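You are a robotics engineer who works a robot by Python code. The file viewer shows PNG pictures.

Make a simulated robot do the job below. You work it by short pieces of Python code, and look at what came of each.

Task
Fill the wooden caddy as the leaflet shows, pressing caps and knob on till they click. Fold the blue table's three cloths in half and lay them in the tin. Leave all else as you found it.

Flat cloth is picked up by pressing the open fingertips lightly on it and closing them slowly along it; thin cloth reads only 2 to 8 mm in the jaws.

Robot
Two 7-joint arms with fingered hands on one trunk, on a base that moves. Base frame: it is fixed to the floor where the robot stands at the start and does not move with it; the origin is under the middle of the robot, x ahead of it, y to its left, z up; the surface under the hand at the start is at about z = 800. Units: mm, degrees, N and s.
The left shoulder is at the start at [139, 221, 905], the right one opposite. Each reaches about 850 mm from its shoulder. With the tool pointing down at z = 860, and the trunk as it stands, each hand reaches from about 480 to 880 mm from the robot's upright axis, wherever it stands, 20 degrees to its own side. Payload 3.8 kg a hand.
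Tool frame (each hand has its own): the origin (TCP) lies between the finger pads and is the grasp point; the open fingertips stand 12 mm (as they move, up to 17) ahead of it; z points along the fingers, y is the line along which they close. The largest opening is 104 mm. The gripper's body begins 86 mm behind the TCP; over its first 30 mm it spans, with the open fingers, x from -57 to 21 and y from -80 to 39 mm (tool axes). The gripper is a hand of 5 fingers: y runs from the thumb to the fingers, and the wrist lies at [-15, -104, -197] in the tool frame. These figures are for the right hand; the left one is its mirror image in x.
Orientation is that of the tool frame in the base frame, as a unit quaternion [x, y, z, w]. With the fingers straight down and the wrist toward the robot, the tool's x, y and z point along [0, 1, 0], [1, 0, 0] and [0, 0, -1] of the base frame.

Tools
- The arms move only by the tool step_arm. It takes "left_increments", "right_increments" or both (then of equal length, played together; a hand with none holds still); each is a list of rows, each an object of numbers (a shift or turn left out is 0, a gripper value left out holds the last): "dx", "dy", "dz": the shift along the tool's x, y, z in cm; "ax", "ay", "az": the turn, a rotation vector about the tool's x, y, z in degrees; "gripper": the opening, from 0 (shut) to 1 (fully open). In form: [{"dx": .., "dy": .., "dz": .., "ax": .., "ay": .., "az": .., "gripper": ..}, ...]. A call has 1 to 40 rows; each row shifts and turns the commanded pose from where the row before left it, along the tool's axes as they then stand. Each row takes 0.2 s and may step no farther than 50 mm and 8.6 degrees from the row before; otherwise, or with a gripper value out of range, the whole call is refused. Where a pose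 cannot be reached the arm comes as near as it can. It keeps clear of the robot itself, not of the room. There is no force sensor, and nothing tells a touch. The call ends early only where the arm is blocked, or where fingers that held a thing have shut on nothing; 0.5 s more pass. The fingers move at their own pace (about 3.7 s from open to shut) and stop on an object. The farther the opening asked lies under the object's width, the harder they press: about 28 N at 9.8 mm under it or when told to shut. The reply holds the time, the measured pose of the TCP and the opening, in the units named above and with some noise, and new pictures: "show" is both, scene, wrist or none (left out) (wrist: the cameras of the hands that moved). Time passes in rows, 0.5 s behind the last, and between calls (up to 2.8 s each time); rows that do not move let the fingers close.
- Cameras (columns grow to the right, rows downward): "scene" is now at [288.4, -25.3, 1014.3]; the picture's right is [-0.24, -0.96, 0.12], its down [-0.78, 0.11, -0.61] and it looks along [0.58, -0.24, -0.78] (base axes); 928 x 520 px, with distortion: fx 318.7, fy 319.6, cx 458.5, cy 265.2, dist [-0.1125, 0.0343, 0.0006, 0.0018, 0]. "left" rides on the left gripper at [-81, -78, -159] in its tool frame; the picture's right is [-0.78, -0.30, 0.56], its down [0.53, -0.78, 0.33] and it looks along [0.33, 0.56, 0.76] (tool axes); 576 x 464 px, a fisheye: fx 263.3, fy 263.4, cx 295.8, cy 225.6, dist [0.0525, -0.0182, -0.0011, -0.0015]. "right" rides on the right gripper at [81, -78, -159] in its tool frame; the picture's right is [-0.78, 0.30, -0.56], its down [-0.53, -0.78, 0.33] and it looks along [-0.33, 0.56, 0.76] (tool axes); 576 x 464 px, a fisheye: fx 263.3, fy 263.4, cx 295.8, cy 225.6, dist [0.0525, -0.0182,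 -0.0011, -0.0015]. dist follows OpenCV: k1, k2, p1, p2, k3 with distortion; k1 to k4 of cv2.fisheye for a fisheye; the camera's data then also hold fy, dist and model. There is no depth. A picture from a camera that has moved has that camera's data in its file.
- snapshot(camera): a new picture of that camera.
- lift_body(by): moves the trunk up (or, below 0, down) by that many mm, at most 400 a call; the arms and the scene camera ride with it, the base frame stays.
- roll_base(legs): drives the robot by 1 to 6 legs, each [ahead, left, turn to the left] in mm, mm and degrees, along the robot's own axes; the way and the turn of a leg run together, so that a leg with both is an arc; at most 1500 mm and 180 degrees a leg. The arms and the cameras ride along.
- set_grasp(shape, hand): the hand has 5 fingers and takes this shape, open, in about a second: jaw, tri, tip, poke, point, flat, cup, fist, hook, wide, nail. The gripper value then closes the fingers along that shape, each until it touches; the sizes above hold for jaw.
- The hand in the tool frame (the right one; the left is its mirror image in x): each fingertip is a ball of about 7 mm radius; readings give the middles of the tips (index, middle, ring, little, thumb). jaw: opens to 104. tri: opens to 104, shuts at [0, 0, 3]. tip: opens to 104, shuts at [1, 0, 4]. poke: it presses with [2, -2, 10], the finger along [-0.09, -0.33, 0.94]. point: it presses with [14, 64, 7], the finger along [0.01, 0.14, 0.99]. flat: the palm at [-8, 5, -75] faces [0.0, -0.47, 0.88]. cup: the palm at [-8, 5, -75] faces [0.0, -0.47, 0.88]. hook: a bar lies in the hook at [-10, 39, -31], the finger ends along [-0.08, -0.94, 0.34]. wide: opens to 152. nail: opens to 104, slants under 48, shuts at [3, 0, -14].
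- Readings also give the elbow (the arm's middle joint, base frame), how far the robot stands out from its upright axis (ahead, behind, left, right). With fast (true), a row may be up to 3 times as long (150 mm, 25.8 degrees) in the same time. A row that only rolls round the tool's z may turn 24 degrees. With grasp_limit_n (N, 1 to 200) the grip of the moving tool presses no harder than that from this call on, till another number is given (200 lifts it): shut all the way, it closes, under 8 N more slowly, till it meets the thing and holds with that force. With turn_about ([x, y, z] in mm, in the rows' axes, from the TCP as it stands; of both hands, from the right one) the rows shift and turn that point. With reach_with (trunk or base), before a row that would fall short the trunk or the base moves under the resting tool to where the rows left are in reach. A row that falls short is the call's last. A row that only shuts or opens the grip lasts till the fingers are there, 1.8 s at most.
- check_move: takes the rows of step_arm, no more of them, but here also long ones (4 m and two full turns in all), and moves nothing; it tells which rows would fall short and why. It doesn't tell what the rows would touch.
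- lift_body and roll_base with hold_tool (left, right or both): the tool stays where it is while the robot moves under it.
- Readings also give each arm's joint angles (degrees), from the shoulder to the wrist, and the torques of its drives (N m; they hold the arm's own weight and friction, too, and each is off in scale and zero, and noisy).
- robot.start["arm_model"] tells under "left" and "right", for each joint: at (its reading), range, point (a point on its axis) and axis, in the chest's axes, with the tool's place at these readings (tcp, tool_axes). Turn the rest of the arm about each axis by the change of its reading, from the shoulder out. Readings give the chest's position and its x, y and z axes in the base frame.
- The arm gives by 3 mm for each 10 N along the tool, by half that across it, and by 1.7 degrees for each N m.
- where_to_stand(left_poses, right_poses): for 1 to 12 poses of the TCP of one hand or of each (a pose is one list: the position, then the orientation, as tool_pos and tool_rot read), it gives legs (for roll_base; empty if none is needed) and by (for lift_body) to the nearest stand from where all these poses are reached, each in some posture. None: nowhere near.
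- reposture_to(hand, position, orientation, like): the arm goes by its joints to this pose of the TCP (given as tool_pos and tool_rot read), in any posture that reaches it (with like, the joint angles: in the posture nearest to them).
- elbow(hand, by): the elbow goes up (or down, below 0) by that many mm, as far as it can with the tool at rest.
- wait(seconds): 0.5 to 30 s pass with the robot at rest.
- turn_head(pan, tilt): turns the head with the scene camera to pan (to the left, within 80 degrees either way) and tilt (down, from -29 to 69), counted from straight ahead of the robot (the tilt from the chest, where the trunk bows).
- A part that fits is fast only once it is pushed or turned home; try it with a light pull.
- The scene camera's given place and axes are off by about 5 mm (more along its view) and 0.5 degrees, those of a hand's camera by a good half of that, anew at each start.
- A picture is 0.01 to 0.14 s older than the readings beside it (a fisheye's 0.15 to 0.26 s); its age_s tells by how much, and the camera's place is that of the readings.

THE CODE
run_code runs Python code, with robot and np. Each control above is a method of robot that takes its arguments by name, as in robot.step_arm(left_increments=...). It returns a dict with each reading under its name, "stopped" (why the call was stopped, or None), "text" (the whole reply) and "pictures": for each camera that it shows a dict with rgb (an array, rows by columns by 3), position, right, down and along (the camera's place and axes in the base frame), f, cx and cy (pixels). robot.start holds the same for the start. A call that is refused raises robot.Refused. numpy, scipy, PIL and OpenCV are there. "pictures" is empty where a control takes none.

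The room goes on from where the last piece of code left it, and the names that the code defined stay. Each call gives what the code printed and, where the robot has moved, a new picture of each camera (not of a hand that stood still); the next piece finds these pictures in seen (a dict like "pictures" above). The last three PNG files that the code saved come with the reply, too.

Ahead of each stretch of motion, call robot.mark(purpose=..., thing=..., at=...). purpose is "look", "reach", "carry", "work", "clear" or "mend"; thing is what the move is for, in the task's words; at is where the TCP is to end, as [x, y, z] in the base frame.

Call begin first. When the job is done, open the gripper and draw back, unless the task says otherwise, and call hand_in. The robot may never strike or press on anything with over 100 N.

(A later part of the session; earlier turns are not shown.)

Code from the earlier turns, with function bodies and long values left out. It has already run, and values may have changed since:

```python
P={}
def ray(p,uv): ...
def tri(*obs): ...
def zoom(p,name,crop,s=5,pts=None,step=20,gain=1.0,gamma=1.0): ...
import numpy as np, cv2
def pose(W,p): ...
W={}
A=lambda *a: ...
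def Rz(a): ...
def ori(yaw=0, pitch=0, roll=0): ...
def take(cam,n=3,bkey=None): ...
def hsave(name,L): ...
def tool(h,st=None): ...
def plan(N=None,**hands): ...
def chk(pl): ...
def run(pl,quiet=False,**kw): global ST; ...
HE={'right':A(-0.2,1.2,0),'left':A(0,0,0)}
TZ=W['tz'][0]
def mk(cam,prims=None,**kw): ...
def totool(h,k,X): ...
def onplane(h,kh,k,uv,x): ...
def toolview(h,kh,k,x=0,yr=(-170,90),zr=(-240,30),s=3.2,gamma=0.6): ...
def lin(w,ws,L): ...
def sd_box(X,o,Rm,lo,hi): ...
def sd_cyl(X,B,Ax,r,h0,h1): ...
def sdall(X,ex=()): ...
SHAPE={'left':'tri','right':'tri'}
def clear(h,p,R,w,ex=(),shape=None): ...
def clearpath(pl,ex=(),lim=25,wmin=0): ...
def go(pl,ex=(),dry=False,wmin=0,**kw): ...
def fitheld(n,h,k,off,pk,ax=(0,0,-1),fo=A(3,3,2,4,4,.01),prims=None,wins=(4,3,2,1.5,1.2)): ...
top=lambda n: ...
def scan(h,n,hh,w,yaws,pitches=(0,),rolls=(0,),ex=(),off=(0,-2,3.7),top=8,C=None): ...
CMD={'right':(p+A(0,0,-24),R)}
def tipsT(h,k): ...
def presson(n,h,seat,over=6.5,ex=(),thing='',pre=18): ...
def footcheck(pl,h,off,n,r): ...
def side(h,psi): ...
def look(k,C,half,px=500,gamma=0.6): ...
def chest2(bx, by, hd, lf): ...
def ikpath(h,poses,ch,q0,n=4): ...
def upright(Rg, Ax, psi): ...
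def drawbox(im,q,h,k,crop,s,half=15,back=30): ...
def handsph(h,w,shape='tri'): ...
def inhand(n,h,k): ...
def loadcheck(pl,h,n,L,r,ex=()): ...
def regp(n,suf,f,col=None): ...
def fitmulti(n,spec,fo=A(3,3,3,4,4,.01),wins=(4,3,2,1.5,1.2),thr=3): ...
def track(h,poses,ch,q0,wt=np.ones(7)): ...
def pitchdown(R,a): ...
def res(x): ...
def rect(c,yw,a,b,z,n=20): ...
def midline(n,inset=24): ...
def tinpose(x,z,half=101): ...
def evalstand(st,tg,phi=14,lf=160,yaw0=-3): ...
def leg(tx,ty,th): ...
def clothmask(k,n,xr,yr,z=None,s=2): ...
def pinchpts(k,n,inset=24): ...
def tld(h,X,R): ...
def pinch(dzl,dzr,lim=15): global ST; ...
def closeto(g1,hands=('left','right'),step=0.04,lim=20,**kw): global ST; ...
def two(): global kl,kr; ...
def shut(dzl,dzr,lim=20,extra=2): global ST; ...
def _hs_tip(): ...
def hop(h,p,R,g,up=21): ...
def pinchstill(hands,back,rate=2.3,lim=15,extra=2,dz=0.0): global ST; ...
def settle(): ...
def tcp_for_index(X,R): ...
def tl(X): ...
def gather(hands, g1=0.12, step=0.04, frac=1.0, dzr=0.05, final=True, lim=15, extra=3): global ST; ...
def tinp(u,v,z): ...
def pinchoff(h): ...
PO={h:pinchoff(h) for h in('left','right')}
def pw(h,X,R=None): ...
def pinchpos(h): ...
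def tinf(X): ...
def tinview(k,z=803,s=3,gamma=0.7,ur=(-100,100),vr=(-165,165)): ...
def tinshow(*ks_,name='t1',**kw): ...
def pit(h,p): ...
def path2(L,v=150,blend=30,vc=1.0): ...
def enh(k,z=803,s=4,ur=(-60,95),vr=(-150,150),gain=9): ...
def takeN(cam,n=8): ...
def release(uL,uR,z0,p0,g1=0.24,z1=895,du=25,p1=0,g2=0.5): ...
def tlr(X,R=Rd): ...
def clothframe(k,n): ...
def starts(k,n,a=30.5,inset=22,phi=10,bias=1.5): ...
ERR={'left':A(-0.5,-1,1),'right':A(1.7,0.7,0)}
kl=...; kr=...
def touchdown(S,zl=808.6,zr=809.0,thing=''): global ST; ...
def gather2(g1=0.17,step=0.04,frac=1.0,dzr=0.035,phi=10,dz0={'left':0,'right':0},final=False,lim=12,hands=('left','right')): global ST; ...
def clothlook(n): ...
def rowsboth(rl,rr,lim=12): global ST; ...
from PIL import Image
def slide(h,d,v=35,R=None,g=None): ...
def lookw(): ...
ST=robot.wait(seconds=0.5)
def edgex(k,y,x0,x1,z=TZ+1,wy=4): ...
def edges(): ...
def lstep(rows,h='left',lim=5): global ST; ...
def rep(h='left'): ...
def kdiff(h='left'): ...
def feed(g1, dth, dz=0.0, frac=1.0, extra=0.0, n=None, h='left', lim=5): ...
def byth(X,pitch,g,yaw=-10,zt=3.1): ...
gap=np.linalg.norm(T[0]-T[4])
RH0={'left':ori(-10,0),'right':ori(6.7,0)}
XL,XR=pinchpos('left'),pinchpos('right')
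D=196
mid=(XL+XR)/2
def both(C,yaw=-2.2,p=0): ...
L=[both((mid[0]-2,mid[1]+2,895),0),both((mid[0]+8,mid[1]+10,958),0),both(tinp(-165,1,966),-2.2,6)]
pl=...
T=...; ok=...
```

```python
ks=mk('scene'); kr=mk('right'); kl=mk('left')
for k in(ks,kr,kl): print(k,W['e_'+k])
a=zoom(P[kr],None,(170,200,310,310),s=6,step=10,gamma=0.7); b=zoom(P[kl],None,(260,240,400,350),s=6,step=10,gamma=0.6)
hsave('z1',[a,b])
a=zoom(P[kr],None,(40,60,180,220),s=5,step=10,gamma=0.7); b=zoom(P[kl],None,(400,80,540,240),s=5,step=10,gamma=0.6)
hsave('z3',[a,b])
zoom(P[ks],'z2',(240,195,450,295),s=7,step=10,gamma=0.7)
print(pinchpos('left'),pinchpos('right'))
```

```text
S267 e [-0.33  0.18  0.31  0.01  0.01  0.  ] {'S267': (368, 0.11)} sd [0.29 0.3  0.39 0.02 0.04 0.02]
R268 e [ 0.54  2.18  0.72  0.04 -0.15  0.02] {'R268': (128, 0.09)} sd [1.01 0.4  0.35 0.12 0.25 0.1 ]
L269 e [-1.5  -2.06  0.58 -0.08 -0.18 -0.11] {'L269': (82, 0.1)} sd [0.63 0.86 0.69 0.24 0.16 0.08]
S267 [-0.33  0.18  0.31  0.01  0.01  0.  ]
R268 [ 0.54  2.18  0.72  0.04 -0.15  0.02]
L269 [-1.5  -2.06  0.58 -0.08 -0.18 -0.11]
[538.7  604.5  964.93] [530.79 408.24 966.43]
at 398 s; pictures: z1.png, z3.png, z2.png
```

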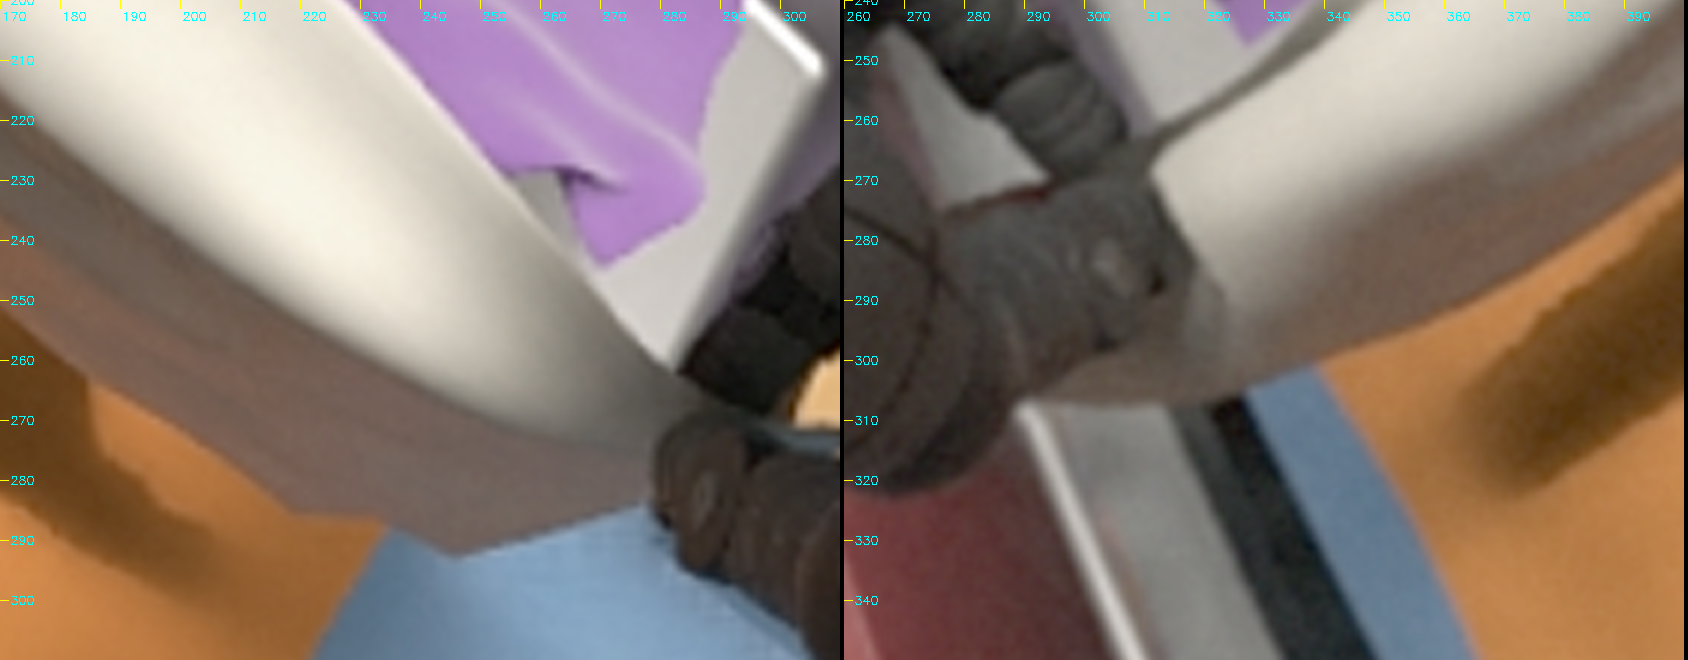

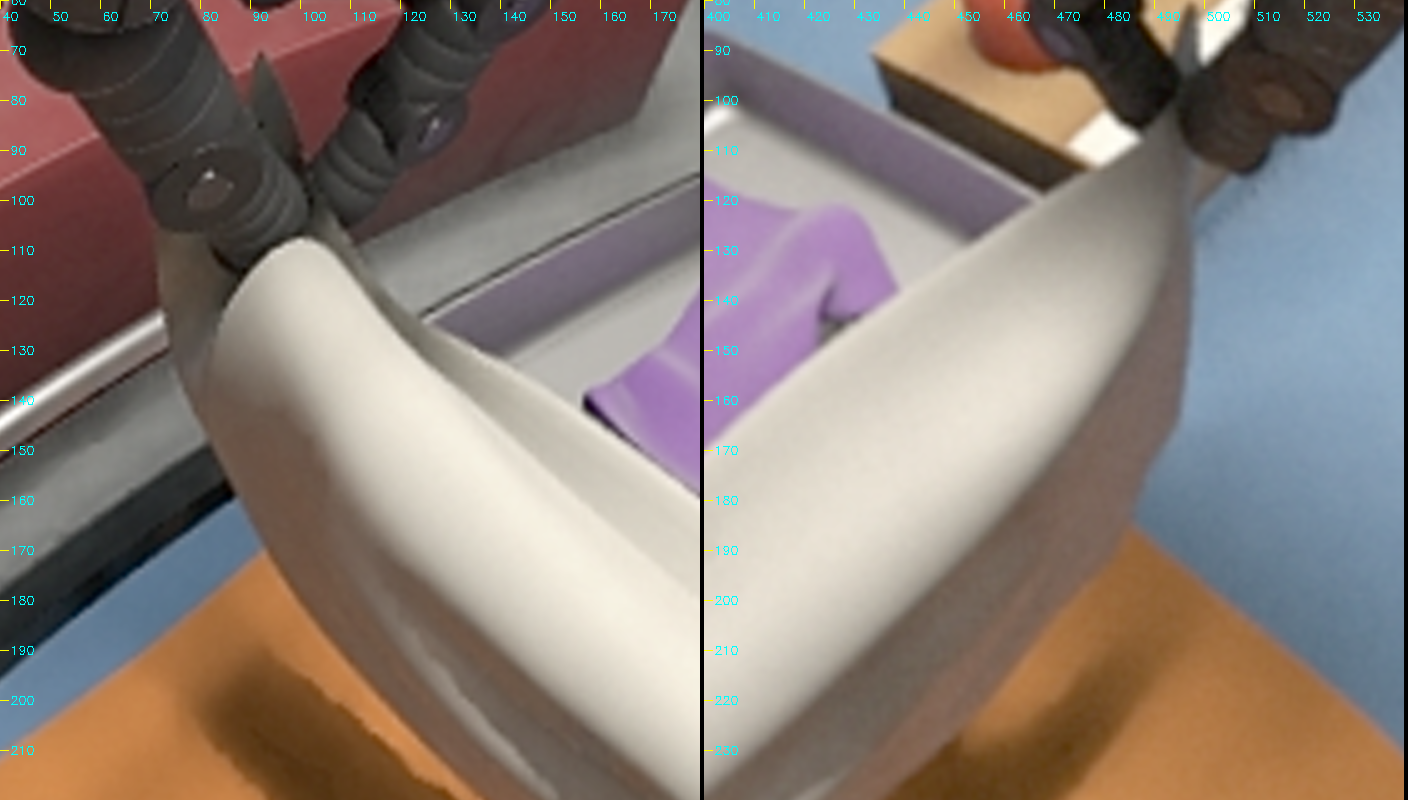

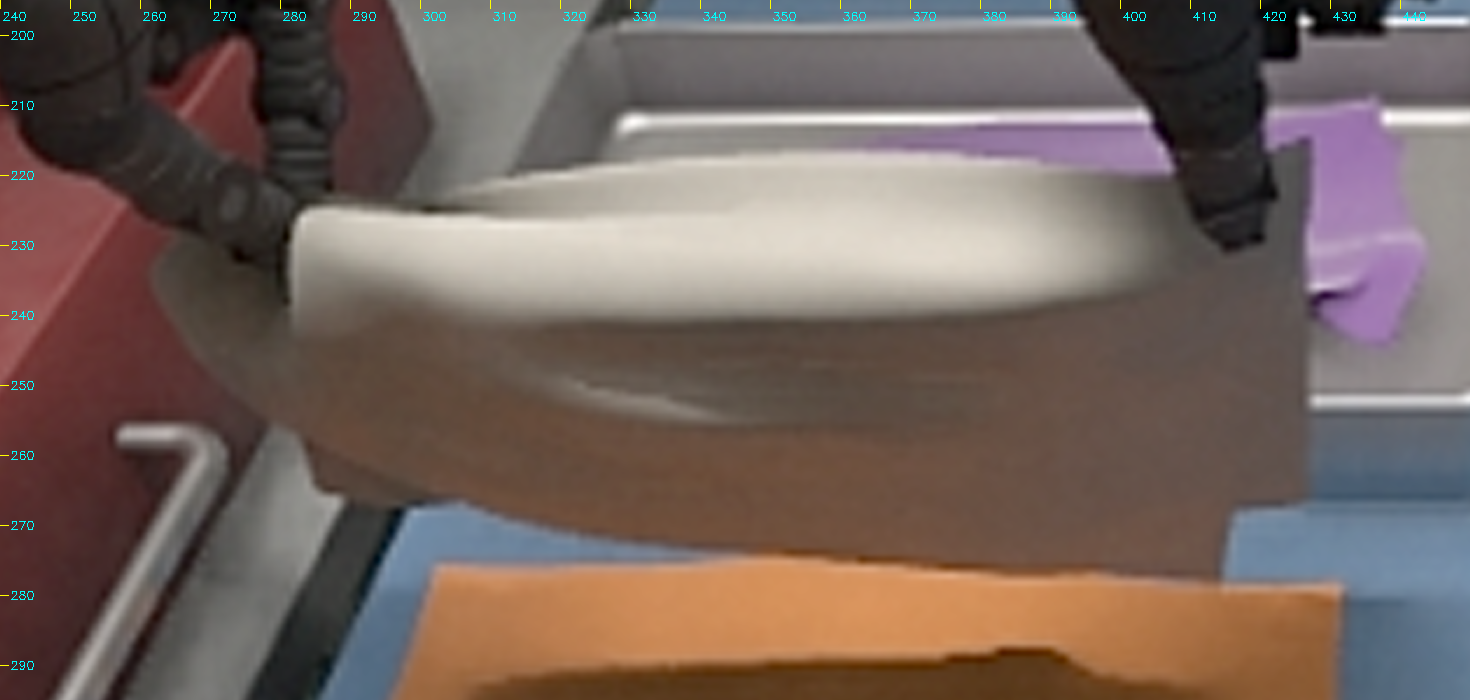

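```python
qs,qr,ql=[pose(W,P[k]) for k in(ks,kr,kl)]
print(qs['position'],qr['position'],ql['position'])
for nm,obs in dict(a=[(qs,(414.5,279)),(qr,(219,285))],b=[(qs,(426.5,266.5)),(qr,(246,293))],a2=[(qs,(414.5,279)),(qr,(246,293))],b2=[(qs,(426.5,266.5)),(qr,(219,285))],
   a3=[(qs,(414.5,279)),(ql,(484,188))],b3=[(qs,(426.5,266.5)),(ql,(494,166))],nl=[(qs,(262,234)),(qr,(72,112))],nl2=[(qs,(262,234)),(ql,(291,307))]).items():
    print(nm,tri(*[(q,A(*uv)) for q,uv in obs]))
for uv in[(285,265),(262,234),(275,254),(305,267),(350,274)]:
    v=ray(qs,A(*uv))[0]; print(uv,[(qs['position']+v*(x-qs['position'][0])/v[0]).round() for x in(520,535,550)])
```

```text
[ 175.41  367.54 1240.07] [ 421.28  480.45 1118.74] [ 427.32  542.61 1117.93]
a (array([546.06, 423.47, 832.12]), [[0.2, -0.2], [-0.4, 0.0]])
b (array([541.89, 400.43, 866.43]), [[0.2, -0.3], [-0.5, 0.1]])
a2 (array([529.09, 411.27, 867.66]), [[5.2, -7.4], [-13.3, 3.8]])
b2 (array([547.7 , 413.63, 848.49]), [[-6.8, 4.9], [12.5, 0.7]])
a3 (array([541.04, 421.48, 840.29]), [[0.8, -1.3], [0.3, 2.3]])
b3 (array([542.92, 401.3 , 864.  ]), [[-0.2, 0.3], [-0.1, -0.6]])
nl (array([515.93, 619.56, 962.83]), [[4.3, 1.5], [-3.8, -6.2]])
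nl2 (array([519.71, 627.13, 962.83]), [[0.2, -0.1], [-0.2, 0.4]])
(285, 265) [array([520., 618., 900.]), array([535., 629., 885.]), array([550., 639., 870.])]
(262, 234) [array([520., 628., 963.]), array([535., 639., 950.]), array([550., 650., 938.])]
(275, 254) [array([520., 624., 924.]), array([535., 635., 910.]), array([550., 647., 896.])]
(305, 267) [array([520., 587., 894.]), array([535., 597., 879.]), array([550., 607., 864.])]
(350, 274) [array([520., 521., 876.]), array([535., 527., 860.]), array([550., 534., 844.])]
at 398 s; pictures: none, as the robot has not moved
```

```python
ERR['left']=A(0.0,-1.9,1.4); ERR['right']=A(1.1,1.5,0.3)
D=196
L1=[(-100,950,-100,982,12),(60,940,60,985,22),(110,936,110,982,24),(108,902,108,948,24)]
pl=path2(L1,v=[130,150,100,70],blend=[30,20,10],vc=3)
print(go(pl,ex=('table',),dry=True))
L2=[(75,882,52,906,20),(40,858,0,868,16),(12,836,-36,838,14),(2,826,-46,826,13)]
sv=dict(CMD); CMD['left']=pl['left'][1][-1][:2]; CMD['right']=pl['right'][1][-1][:2]
pl2=path2(L2,v=[90,80,60,35],blend=[20,20,8],vc=3); clearpath(pl2,('table',)); CMD.update(sv)
pl3=path2(L1+L2,v=[130,150,100,70,90,80,60,35],blend=[30,20,10,10,20,20,8],vc=3); print(len(pl3['left'][0]))
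```

```text
left 16 rows; near: {}
  right 16 rows; near: {}
  hand-hand (72, 1)
True
  left 17 rows; near: {'tin': (11.8, 'thumb', 16)}
  right 17 rows; near: {'tin': (-2.2, 'thumb', 16)}
  hand-hand (75, 3)
30
at 398 s; pictures: scene
```

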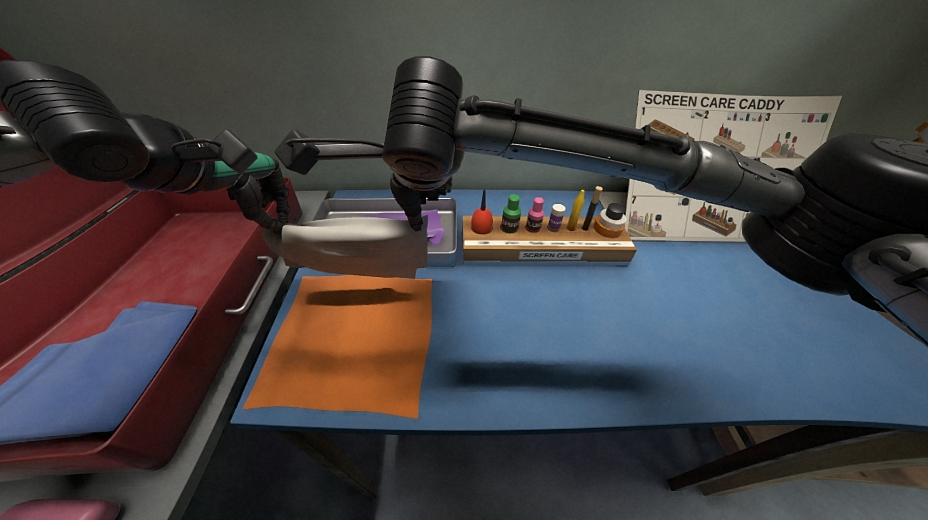

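```python
for u,z in((-46,826),(-44,830),(-42,826)):
  for p in(13,6,0,-6):
    R=pit('right',p); X=pw('right',tinp(u,-92,z),R)
    print(u,z,p,[clear('right',X,R,w,('table',)).get('tin') for w in(8,27)])
```

```text
-46 826 13 [(-3.3, 'thumb'), (-8.3, 'thumb')]
-46 826 6 [(-1.5, 'thumb'), (-4.7, 'thumb')]
-46 826 0 [(0.6, 'thumb'), (-3.3, 'thumb')]
-46 826 -6 [(3.7, 'thumb'), (-0.6, 'thumb')]
-44 830 13 [(-1.3, 'thumb'), (-4.3, 'thumb')]
-44 830 6 [(1.4, 'thumb'), (-2.7, 'thumb')]
-44 830 0 [(4.6, 'thumb'), (-0.1, 'thumb')]
-44 830 -6 [(7.6, 'thumb'), (3.4, 'thumb')]
-42 826 13 [(-2.6, 'thumb'), (-6.5, 'thumb')]
-42 826 6 [(1.5, 'thumb'), (-3.4, 'thumb')]
-42 826 0 [(4.5, 'thumb'), (0.6, 'thumb')]
-42 826 -6 [(6.8, 'thumb'), (2.5, 'thumb')]
at 398 s; pictures: none, as the robot has not moved
```

```python
def path3(L,v=150,blend=30,vc=1.0):
    wl=[];wr=[]
    for uL,zL,pL,uR,zR,pR in L:
        hw=np.sqrt(D*D-(uL-uR)**2-(zL-zR)**2)/2
        wl.append((pw('left',tinp(uL,vc+hw,zL),pit('left',pL)),pit('left',pL))); wr.append((pw('right',tinp(uR,vc-hw,zR),pit('right',pR)),pit('right',pR)))
    return plan(left=dict(wps=wl,v=v,blend=blend,start=CMD['left']),right=dict(wps=wr,v=v,blend=blend,start=CMD['right']))
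def doit(pl,**kw):
    ok=go(pl,ex=('table',),**kw)
    for h in pl: CMD[h]=pl[h][1][-1][:2] if ok else tool(h)
    return ok
L=[(-100,950,12,-100,982,12),(60,940,22,60,985,22),(110,936,24,110,982,24),(108,902,24,108,948,24),(75,882,20,52,908,18),(40,860,18,0,874,10),(2,842,16,-46,850,2)]
pl=path3(L,v=[130,150,100,70,90,80,60],blend=[30,20,10,10,20,20],vc=3)
if go(pl,ex=('table',),dry=True):
    robot.mark(purpose="carry", thing="white cloth", at=pl['right'][1][-1][0].round().tolist())
    doit(pl)
    settle(); two(); ks=take('scene')
    hsave('raw',[np.array(Image.fromarray(P[k]['rgb']).resize((864,696))) for k in (kl,kr)])
    tinshow(kr,kl)
```

```text
left 27 rows; near: {'tin': (16.4, 'thumb', 25)}
  right 27 rows; near: {'tin': (13.5, 'thumb', 26)}
  hand-hand (69, 13)
  left 27 rows; near: {'tin': (16.4, 'thumb', 25)}
  right 27 rows; near: {'tin': (13.5, 'thumb', 26)}
  hand-hand (69, 13)
  left miss [-0.49  0.91 -0.67] [-0.13  0.23  0.15]
  right miss [-0.68  0.25  0.59] [ 0.04 -0.28  0.2 ]
  left [702.4 602.8 844.5] w 9.4 q [75.7, 54.2, -72.4, 90.3, 41.8, -43.0, 41.7] elb [271.9, 809.0, 1031.9]
  right [645.1 408.  852.7] w 8.0 q [91.4, 12.8, -87.2, 76.6, 46.8, -67.5, 61.9] elb [353.0, 107.0, 1060.1]
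  t 404.0 stopped None chest [36.7, 376.4, 1113.1]
at 404 s; pictures: scene, right, left, raw.png, t1.png
```

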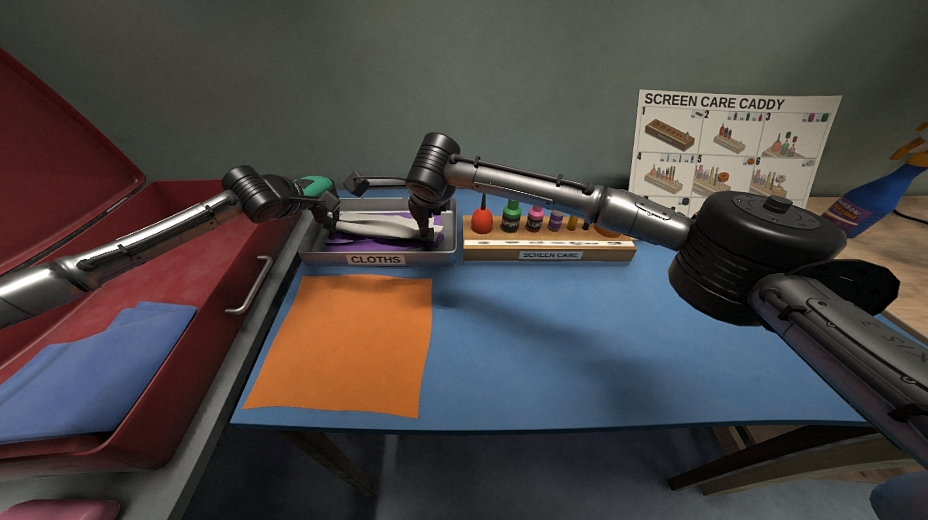

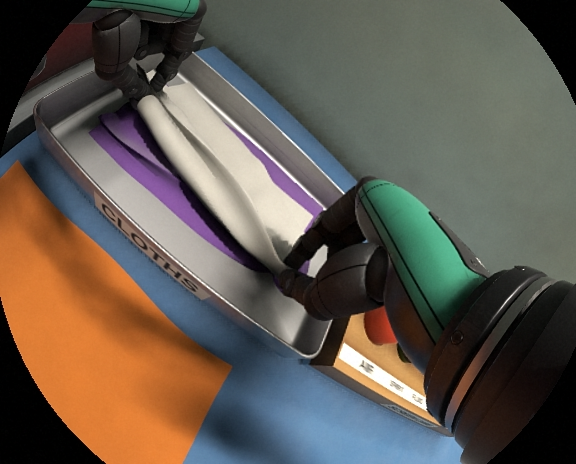

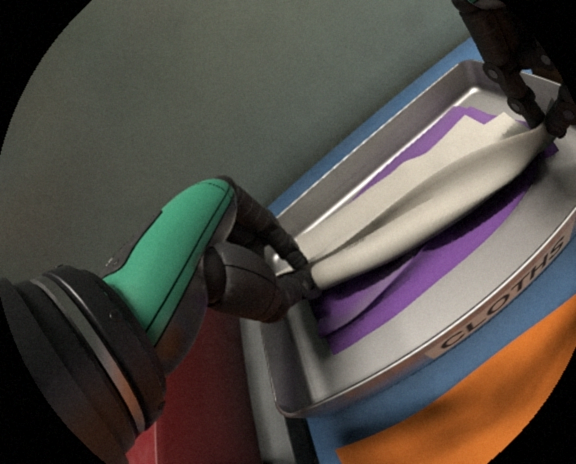

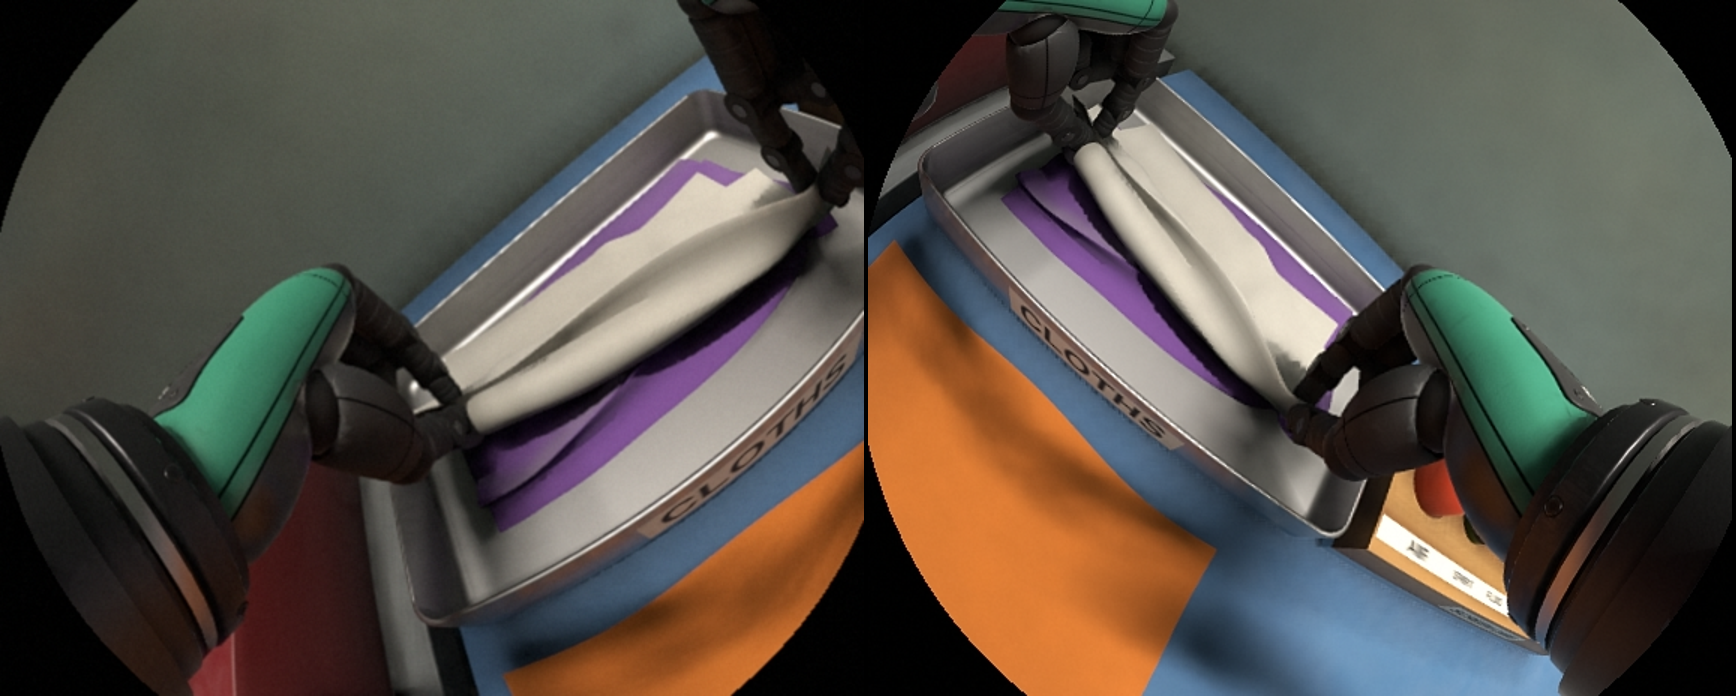

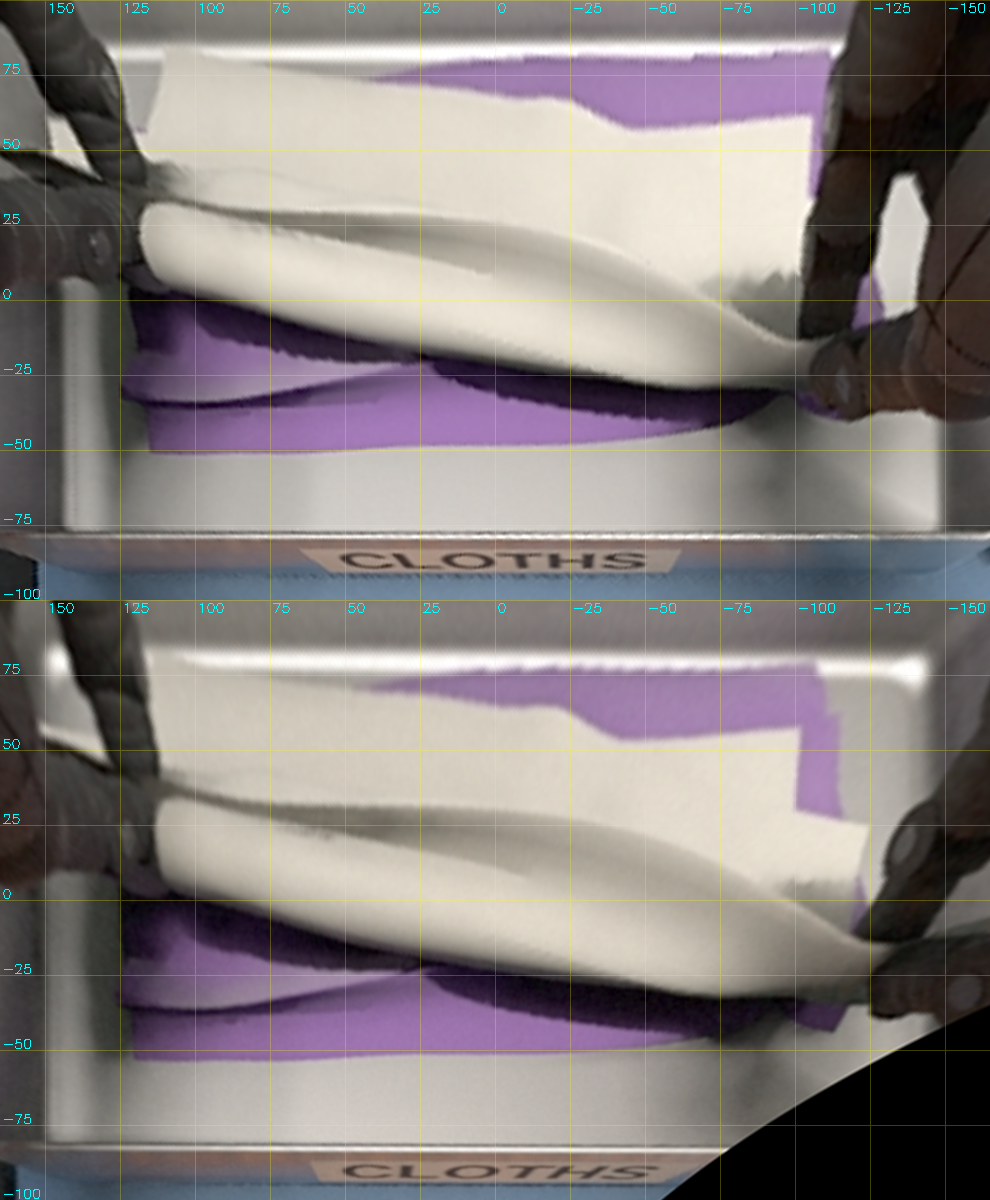

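```python
pl=path3([(-14,824,22,-38,829,0)],v=30,vc=3)
clearpath(pl,('table',))
sv=dict(CMD)
for h in pl: CMD[h]=pl[h][1][-1][:2]
def rel(h,p0,g1,du0,z1,du,p1,g2):
    p,R=CMD[h]; Xc=p+ERR[h]+R@(A(*HE[h])+PO[h]); R1=pit(h,p0); R2=pit(h,p1)
    return dict(wps=[(pw(h,Xc+A(du0,0,3),R1),R1,g1),(pw(h,Xc+A(du0,0,34),R1),R1,g1+0.08),(pw(h,A(Xc[0]+du,Xc[1],z1),R2),R2,g2)],v=[20,60,90],blend=[1,10],start=CMD[h])
pr=plan(left=rel('left',22,0.26,-6,885,-4,0,0.55),right=rel('right',0,0.26,6,885,25,0,0.55))
clearpath(pr,('table',)); CMD.update(sv)
```

```text
left 7 rows; near: {'tin': (8.2, 'thumb', 6)}
  right 7 rows; near: {'tin': (8.8, 'thumb', 5)}
  hand-hand (75, 0)
  left 13 rows; near: {'tin': (5.1, 'thumb', 4)}
  right 13 rows; near: {'tin': (7.9, 'thumb', 4)}
  hand-hand (52, 3)
at 404 s; pictures: none, as the robot has not moved
```

```python
robot.mark(purpose="carry", thing="white cloth", at=pl['right'][1][-1][0].round().tolist())
if doit(pl):
    pr=plan(left=rel('left',22,0.26,-4,885,-4,0,0.55),right=rel('right',0,0.26,6,885,25,0,0.55))
    robot.mark(purpose="clear", thing="white cloth", at=pr['right'][1][-1][0].round().tolist())
    doit(pr)
settle(); kr=mk('right'); kl=mk('left'); ks=take('scene')
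hsave('raw',[np.array(Image.fromarray(P[k]['rgb']).resize((864,696))) for k in (kl,kr)])
tinshow(kr,kl)
```

```text
left 7 rows; near: {'tin': (8.2, 'thumb', 6)}
  right 7 rows; near: {'tin': (8.8, 'thumb', 5)}
  hand-hand (75, 0)
  left miss [-0.13  0.08 -1.27] [-0.09  0.3   0.07]
  right miss [-0.47  0.85  0.27] [-0.08 -0.09  0.19]
  left [686.4 604.9 825.6] w 9.4 q [70.0, 58.1, -72.6, 96.3, 26.9, -37.9, 53.8] elb [250.9, 822.1, 1021.9]
  right [653.3 406.  831.5] w 8.0 q [89.6, 10.9, -87.1, 71.1, 48.3, -65.4, 58.7] elb [353.1, 117.0, 1050.9]
  t 406.0 stopped None chest [36.6, 376.5, 1113.3]
  left 13 rows; near: {'tin': (5.1, 'thumb', 4)}
  right 13 rows; near: {'tin': (7.9, 'thumb', 4)}
  hand-hand (51, 3)
  left miss [ 0.05 -0.25 -0.54] [0.03 0.32 0.02]
  right miss [-0.17  0.95  0.27] [-0.08 -0.09  0.19]
  left [684.4 604.5 888.2] w 57.0 q [85.6, 50.0, -71.4, 83.4, 63.9, -62.1, 26.6] elb [295.9, 793.0, 1060.1]
  right [678.6 406.1 887.5] w 56.0 q [94.8, 7.9, -84.1, 64.2, 53.9, -67.4, 52.1] elb [357.9, 132.1, 1077.9]
  t 409.2 stopped None chest [36.6, 376.4, 1113.2]
R273 e [ 0.98  2.16 -0.2  -0.23  0.05  0.02] {'R273': (198, 0.12)} sd [0.27 0.33 0.61 0.25 0.23 0.04]
L274 e [ 0.69 -1.66  1.83 -0.22 -0.1  -0.16] {'L274': (42, 0.06)} sd [0.6  0.75 0.86 0.23 0.37 0.07]
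at 409 s; pictures: scene, right, left, raw.png, t1.png
```

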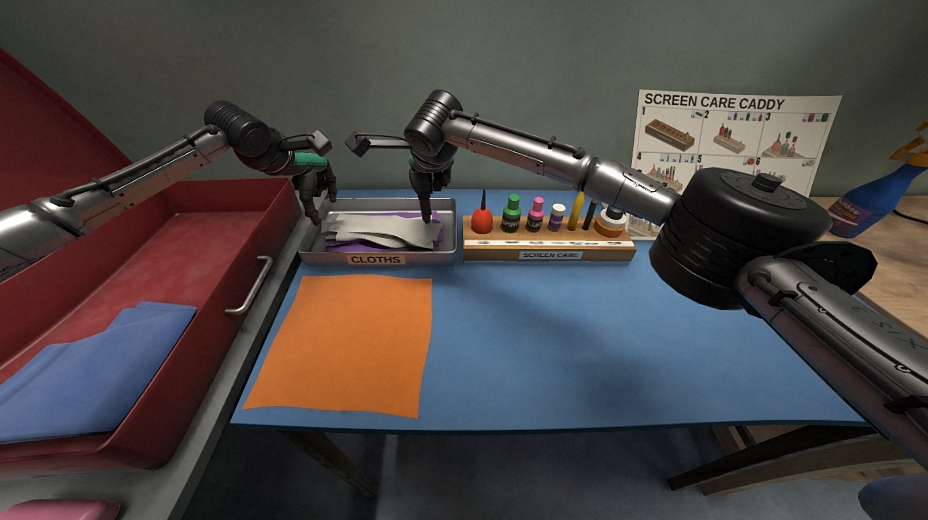

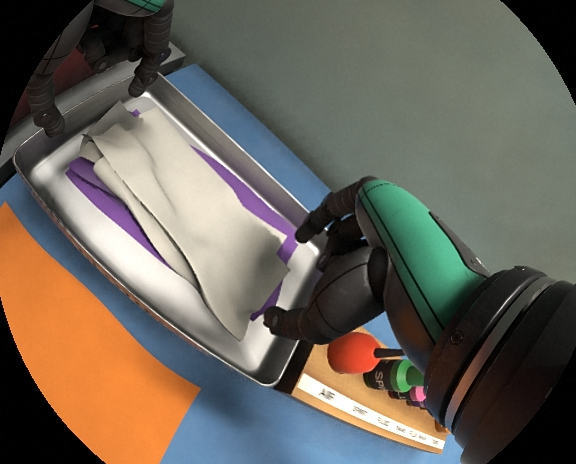

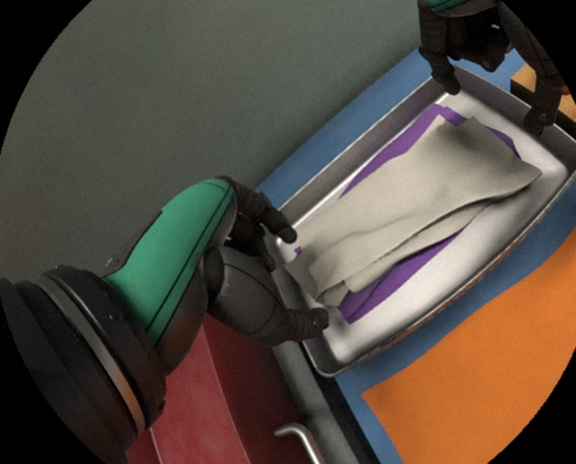

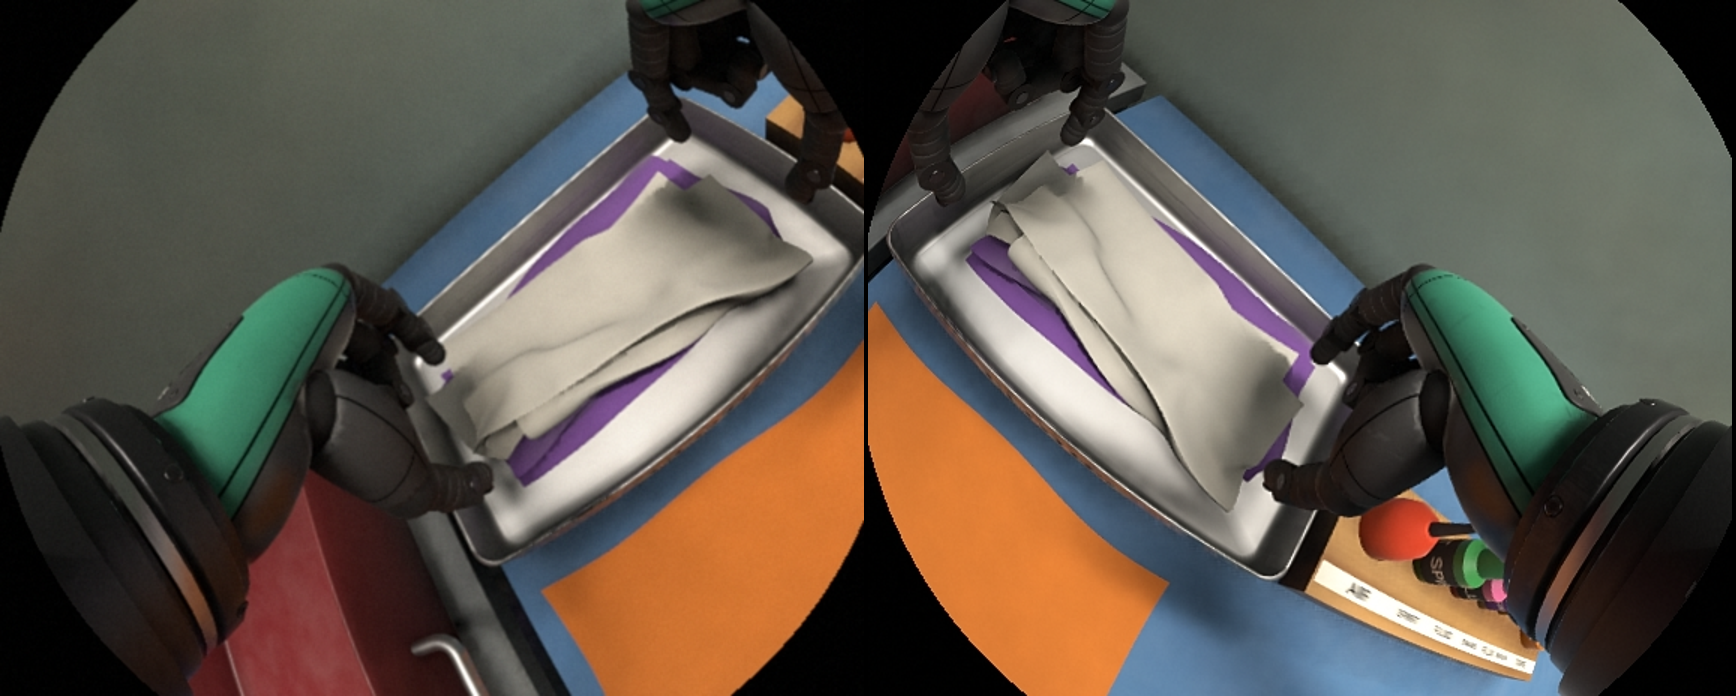

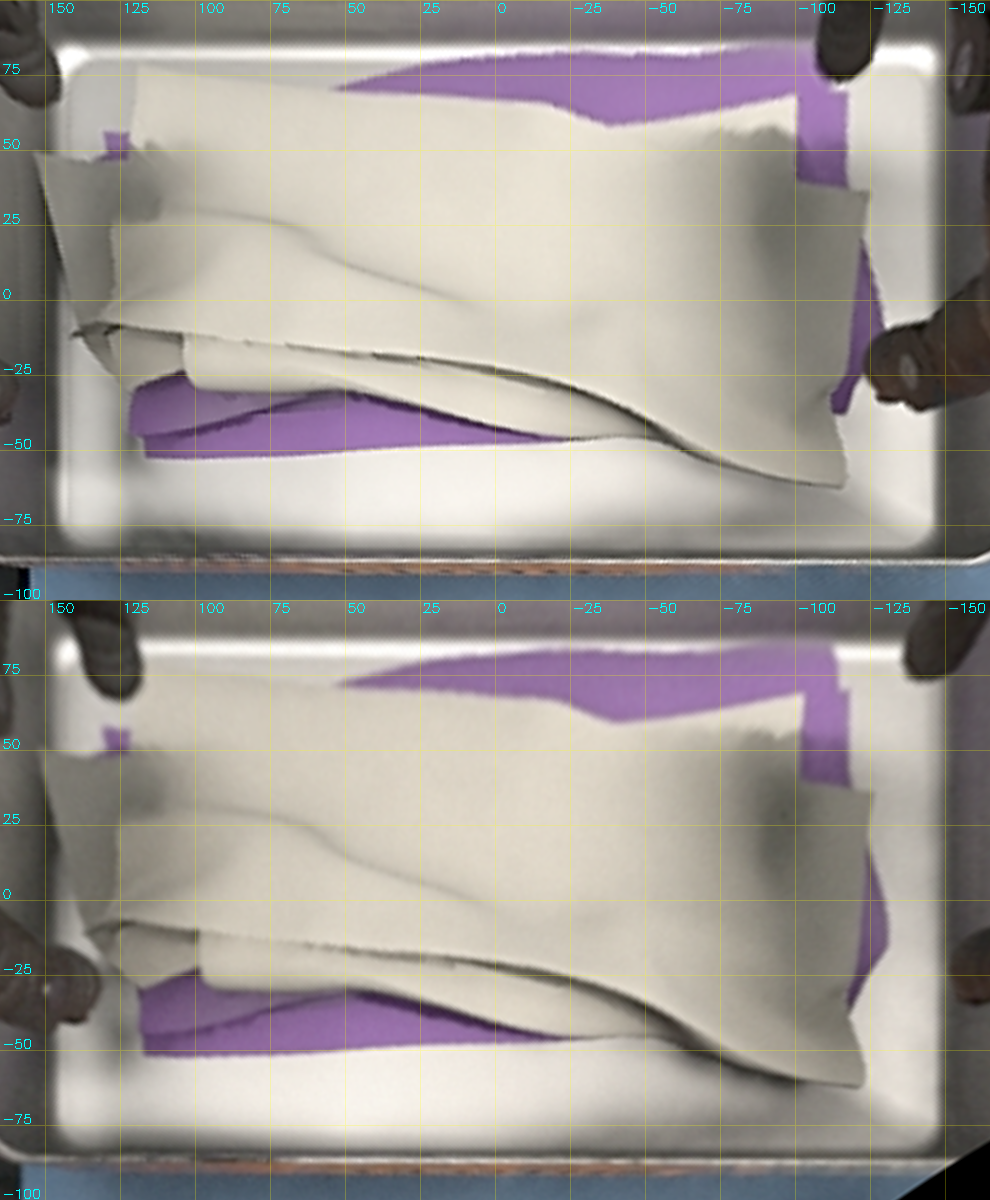

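```python
ERR['left']=A(0.5,-1.8,1.7); ERR['right']=A(1.1,1.8,0.0)
def ixp(h,u,v,z,R,g):
    return (tld(h,tinp(u,v,TZ+z)-R@A(0,7.3+51*g,4.1),R),R,g)
def clr2(h,p,R,g):
    nm,C,r=handsph(h,g*103,SHAPE[h]); return nm,C,r
for g,pt,rl,yw in((0.85,-7,18,-2),(0.85,-9,12,0),(0.75,-9,18,0)):
    R=ori(yw,pt,rl)
    print('L',g,pt,rl,[clear('left',*ixp('left',u,v,7,R,g)[:2],g*103,('table',)) for u,v in((36,137),(64,131))])
for g,pt,rl,yw in((0.7,-9,0,4),(0.6,-11,0,4),(0.6,-11,-8,10)):
    R=ori(yw,pt,rl)
    print('R',g,pt,rl,[clear('right',*ixp('right',u,v,11,R,g)[:2],g*103,('table',)) for u,v in((22,-112),(54,-92))])
    pl=plan(right=dict(wps=[ixp('right',22,-112,11,R,g),ixp('right',56,-92,12,R,g)],v=100,start=CMD['right'])); print(chk(pl)[:200])
```

```text
L 0.85 -7 18 [{'caddy': (180.8, 'cam'), 'leaflet': (510.8, 'cam'), 'wall': (150.7, 'middle'), 'tin': (-7.0, 'index'), 'bench': (909.5, 'cam'), 'toolbox': (35.6, 'little'), 'blower': (189.8, 'cam'), 'green': (238.4, 'cam'), 'pink': (287.2, 'cam'), 'swabs': (326.7, 'cam'), 'orange': (426.4, 'cam'), 'white': (427.4, 'cam'), 'knob': (432.7, 'cam'), 'pcap': (286.1, 'cam'), 'gcap': (238.1, 'cam'), 'post': (439.9, 'cam'), 'flux': (362.7, 'cam'), 'brush': (390.9, 'cam')}, {'caddy': (176.1, 'cam'), 'leaflet': (499.1, 'cam'), 'wall': (122.7, 'middle'), 'tin': (-7.0, 'index'), 'bench': (902.6, 'cam'), 'toolbox': (42.7, 'little'), 'blower': (178.6, 'cam'), 'green': (228.7, 'cam'), 'pink': (277.9, 'cam'), 'swabs': (317.7, 'cam'), 'orange': (418.2, 'cam'), 'white': (419.1, 'cam'), 'knob': (424.4, 'cam'), 'pcap': (276.6, 'cam'), 'gcap': (228.0, 'cam'), 'post': (431.7, 'cam'), 'flux': (353.9, 'cam'), 'brush': (382.2, 'cam')}]
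L 0.85 -9 12 [{'caddy': (201.6, 'cam'), 'leaflet': (522.9, 'cam'), 'wall': (149.2, 'middle'), 'tin': (-6.3, 'index'), 'bench': (924.6, 'cam'), 'toolbox': (29.7, 'little'), 'blower': (202.9, 'cam'), 'green': (253.9, 'cam'), 'pink': (302.5, 'cam'), 'swabs': (341.4, 'cam'), 'orange': (441.8, 'cam'), 'white': (442.3, 'cam'), 'knob': (446.9, 'cam'), 'pcap': (300.2, 'cam'), 'gcap': (252.0, 'cam'), 'post': (454.8, 'cam'), 'flux': (376.5, 'cam'), 'brush': (403.7, 'cam')}, {'caddy': (196.9, 'cam'), 'leaflet': (511.5, 'cam'), 'wall': (121.2, 'middle'), 'tin': (-6.3, 'index'), 'bench': (917.6, 'cam'), 'toolbox': (36.8, 'little'), 'blower': (193.4, 'cam'), 'green': (245.5, 'cam'), 'pink': (294.4, 'cam'), 'swabs': (333.4, 'cam'), 'orange': (434.3, 'cam'), 'white': (434.8, 'cam'), 'knob': (439.4, 'cam'), 'pcap': (291.8, 'cam'), 'gcap': (243.3, 'cam'), 'post': (447.3, 'cam'), 'flux': (368.6, 'cam'), 'brush': (395.8, 'cam')}]
L 0.75 -9 18 [{'caddy': (179.1, 'cam'), 'leaflet': (503.2, 'cam'), 'wall': (144.4, 'middle'), 'tin': (-7.0, 'index'), 'bench': (905.0, 'cam'), 'toolbox': (36.6, 'little'), 'blower': (182.3, 'cam'), 'green': (232.4, 'cam'), 'pink': (281.3, 'cam'), 'swabs': (320.8, 'cam'), 'orange': (421.1, 'cam'), 'white': (422.0, 'cam'), 'knob': (427.1, 'cam'), 'pcap': (279.8, 'cam'), 'gcap': (231.4, 'cam'), 'post': (434.5, 'cam'), 'flux': (356.8, 'cam'), 'brush': (384.8, 'cam')}, {'caddy': (174.4, 'cam'), 'leaflet': (492.1, 'cam'), 'wall': (116.4, 'middle'), 'tin': (-7.0, 'index'), 'bench': (898.0, 'cam'), 'toolbox': (43.6, 'little'), 'blower': (173.3, 'cam'), 'green': (224.3, 'cam'), 'pink': (273.5, 'cam'), 'swabs': (313.1, 'cam'), 'orange': (413.9, 'cam'), 'white': (414.7, 'cam'), 'knob': (419.8, 'cam'), 'pcap': (271.8, 'cam'), 'gcap': (223.0, 'cam'), 'post': (427.2, 'cam'), 'flux':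 (349.1, 'cam'), 'brush': (377.2, 'cam')}]
R 0.7 -9 0 [{'caddy': (13.6, 'little'), 'leaflet': (341.4, 'palm'), 'wall': (157.7, 'middle'), 'tin': (-0.6, 'middle'), 'bench': (747.6, 'palm'), 'toolbox': (246.0, 'cam'), 'blower': (19.6, 'little'), 'green': (76.3, 'palm'), 'pink': (125.0, 'palm'), 'swabs': (165.2, 'palm'), 'orange': (265.2, 'palm'), 'white': (266.6, 'palm'), 'knob': (272.9, 'palm'), 'pcap': (124.4, 'palm'), 'gcap': (75.5, 'palm'), 'post': (279.3, 'palm'), 'flux': (202.5, 'palm'), 'brush': (232.3, 'palm')}, {'caddy': (27.4, 'little'), 'leaflet': (360.2, 'palm'), 'wall': (125.8, 'middle'), 'tin': (-0.6, 'middle'), 'bench': (766.2, 'palm'), 'toolbox': (228.9, 'cam'), 'blower': (48.3, 'palm'), 'green': (100.9, 'palm'), 'pink': (148.5, 'palm'), 'swabs': (187.4, 'palm'), 'orange': (287.6, 'palm'), 'white': (288.5, 'palm'), 'knob': (293.8, 'palm'), 'pcap': (146.1, 'palm'), 'gcap': (97.7, 'palm'), 'post': (301.1, 'palm'), 'flux': (223.2, 'palm'), 'brush': (252.0, 'palm')}]
every row is in reach
right fingertips at the last pose, as now bent (base frame): [[740.0, 404.0, 814.0], [710.0, 393.0, 871.0], [710.0, 377.0, 879.0], [710.0, 365.0, 886.0], [671.0, 399.0, 826.0]]
R 0.6 -11 0 [{'caddy': (13.4, 'little'), 'leaflet': (341.9, 'palm'), 'wall': (152.4, 'middle'), 'tin': (-0.5, 'middle'), 'bench': (748.1, 'palm'), 'toolbox': (246.3, 'cam'), 'blower': (22.4, 'little'), 'green': (79.0, 'palm'), 'pink': (127.2, 'palm'), 'swabs': (166.9, 'palm'), 'orange': (266.8, 'palm'), 'white': (268.2, 'palm'), 'knob': (274.2, 'palm'), 'pcap': (126.0, 'palm'), 'gcap': (77.2, 'palm'), 'post': (280.9, 'palm'), 'flux': (203.7, 'palm'), 'brush': (233.0, 'palm')}, {'caddy': (29.7, 'little'), 'leaflet': (360.8, 'palm'), 'wall': (120.4, 'middle'), 'tin': (-0.5, 'middle'), 'bench': (766.7, 'palm'),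 'toolbox': (229.2, 'cam'), 'blower': (52.1, 'palm'), 'green': (104.3, 'palm'), 'pink': (151.4, 'palm'), 'swabs': (189.7, 'palm'), 'orange': (289.7, 'palm'), 'white': (290.6, 'palm'), 'knob': (295.7, 'palm'), 'pcap': (148.4, 'palm'), 'gcap': (100.4, 'palm'), 'post': (303.1, 'palm'), 'flux': (225.2, 'palm'), 'brush': (253.8, 'palm')}]
right hand would fall short: row 8 (row 8: the arm is stretched; short by 6.0 mm and 0.0 degrees; the last pose is in reach with the trunk moved by -150.0 mm; with reach_with the robot looks for a pla
R 0.6 -11 -8 [{'caddy': (20.9, 'little'), 'leaflet': (354.0, 'little'), 'wall': (153.1, 'middle'), 'tin': (-1.7, 'index'), 'bench': (758.2, 'little'), 'toolbox': (226.5, 'cam'), 'blower': (28.7, 'little'), 'green': (85.6, 'little'), 'pink': (134.8, 'little'), 'swabs': (177.8, 'little'), 'orange': (273.7, 'little'), 'white': (277.5, 'little'), 'knob': (286.5, 'little'), 'pcap': (140.0, 'palm'), 'gcap': (91.3, 'palm'), 'post': (290.5, 'little'), 'flux': (217.6, 'palm'), 'brush': (246.5, 'palm')}, {'caddy': (37.6, 'little'), 'leaflet': (373.5, 'little'), 'wall': (121.1, 'middle'), 'tin': (-1.7, 'index'), 'bench': (776.9, 'little'), 'toolbox': (209.3, 'cam'), 'blower': (61.8, 'little'), 'green': (114.1, 'little'), 'pink': (161.2, 'little'), 'swabs': (203.0, 'little'), 'orange': (297.2, 'little'), 'white': (301.0, 'little'), 'knob': (309.5, 'palm'), 'pcap': (162.3, 'palm'), 'gcap': (114.2, 'palm'), 'post': (314.0, 'little'), 'flux': (238.9, 'palm'), 'brush': (267.3, 'palm')}]
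right hand would fall short: row 7, 8 (row 7: the arm is stretched; short by 7.0 mm and 0.0 degrees; the last pose is in reach with the trunk moved by -50.0 mm; with reach_with the robot looks for a p
at 409 s; pictures: scene
```

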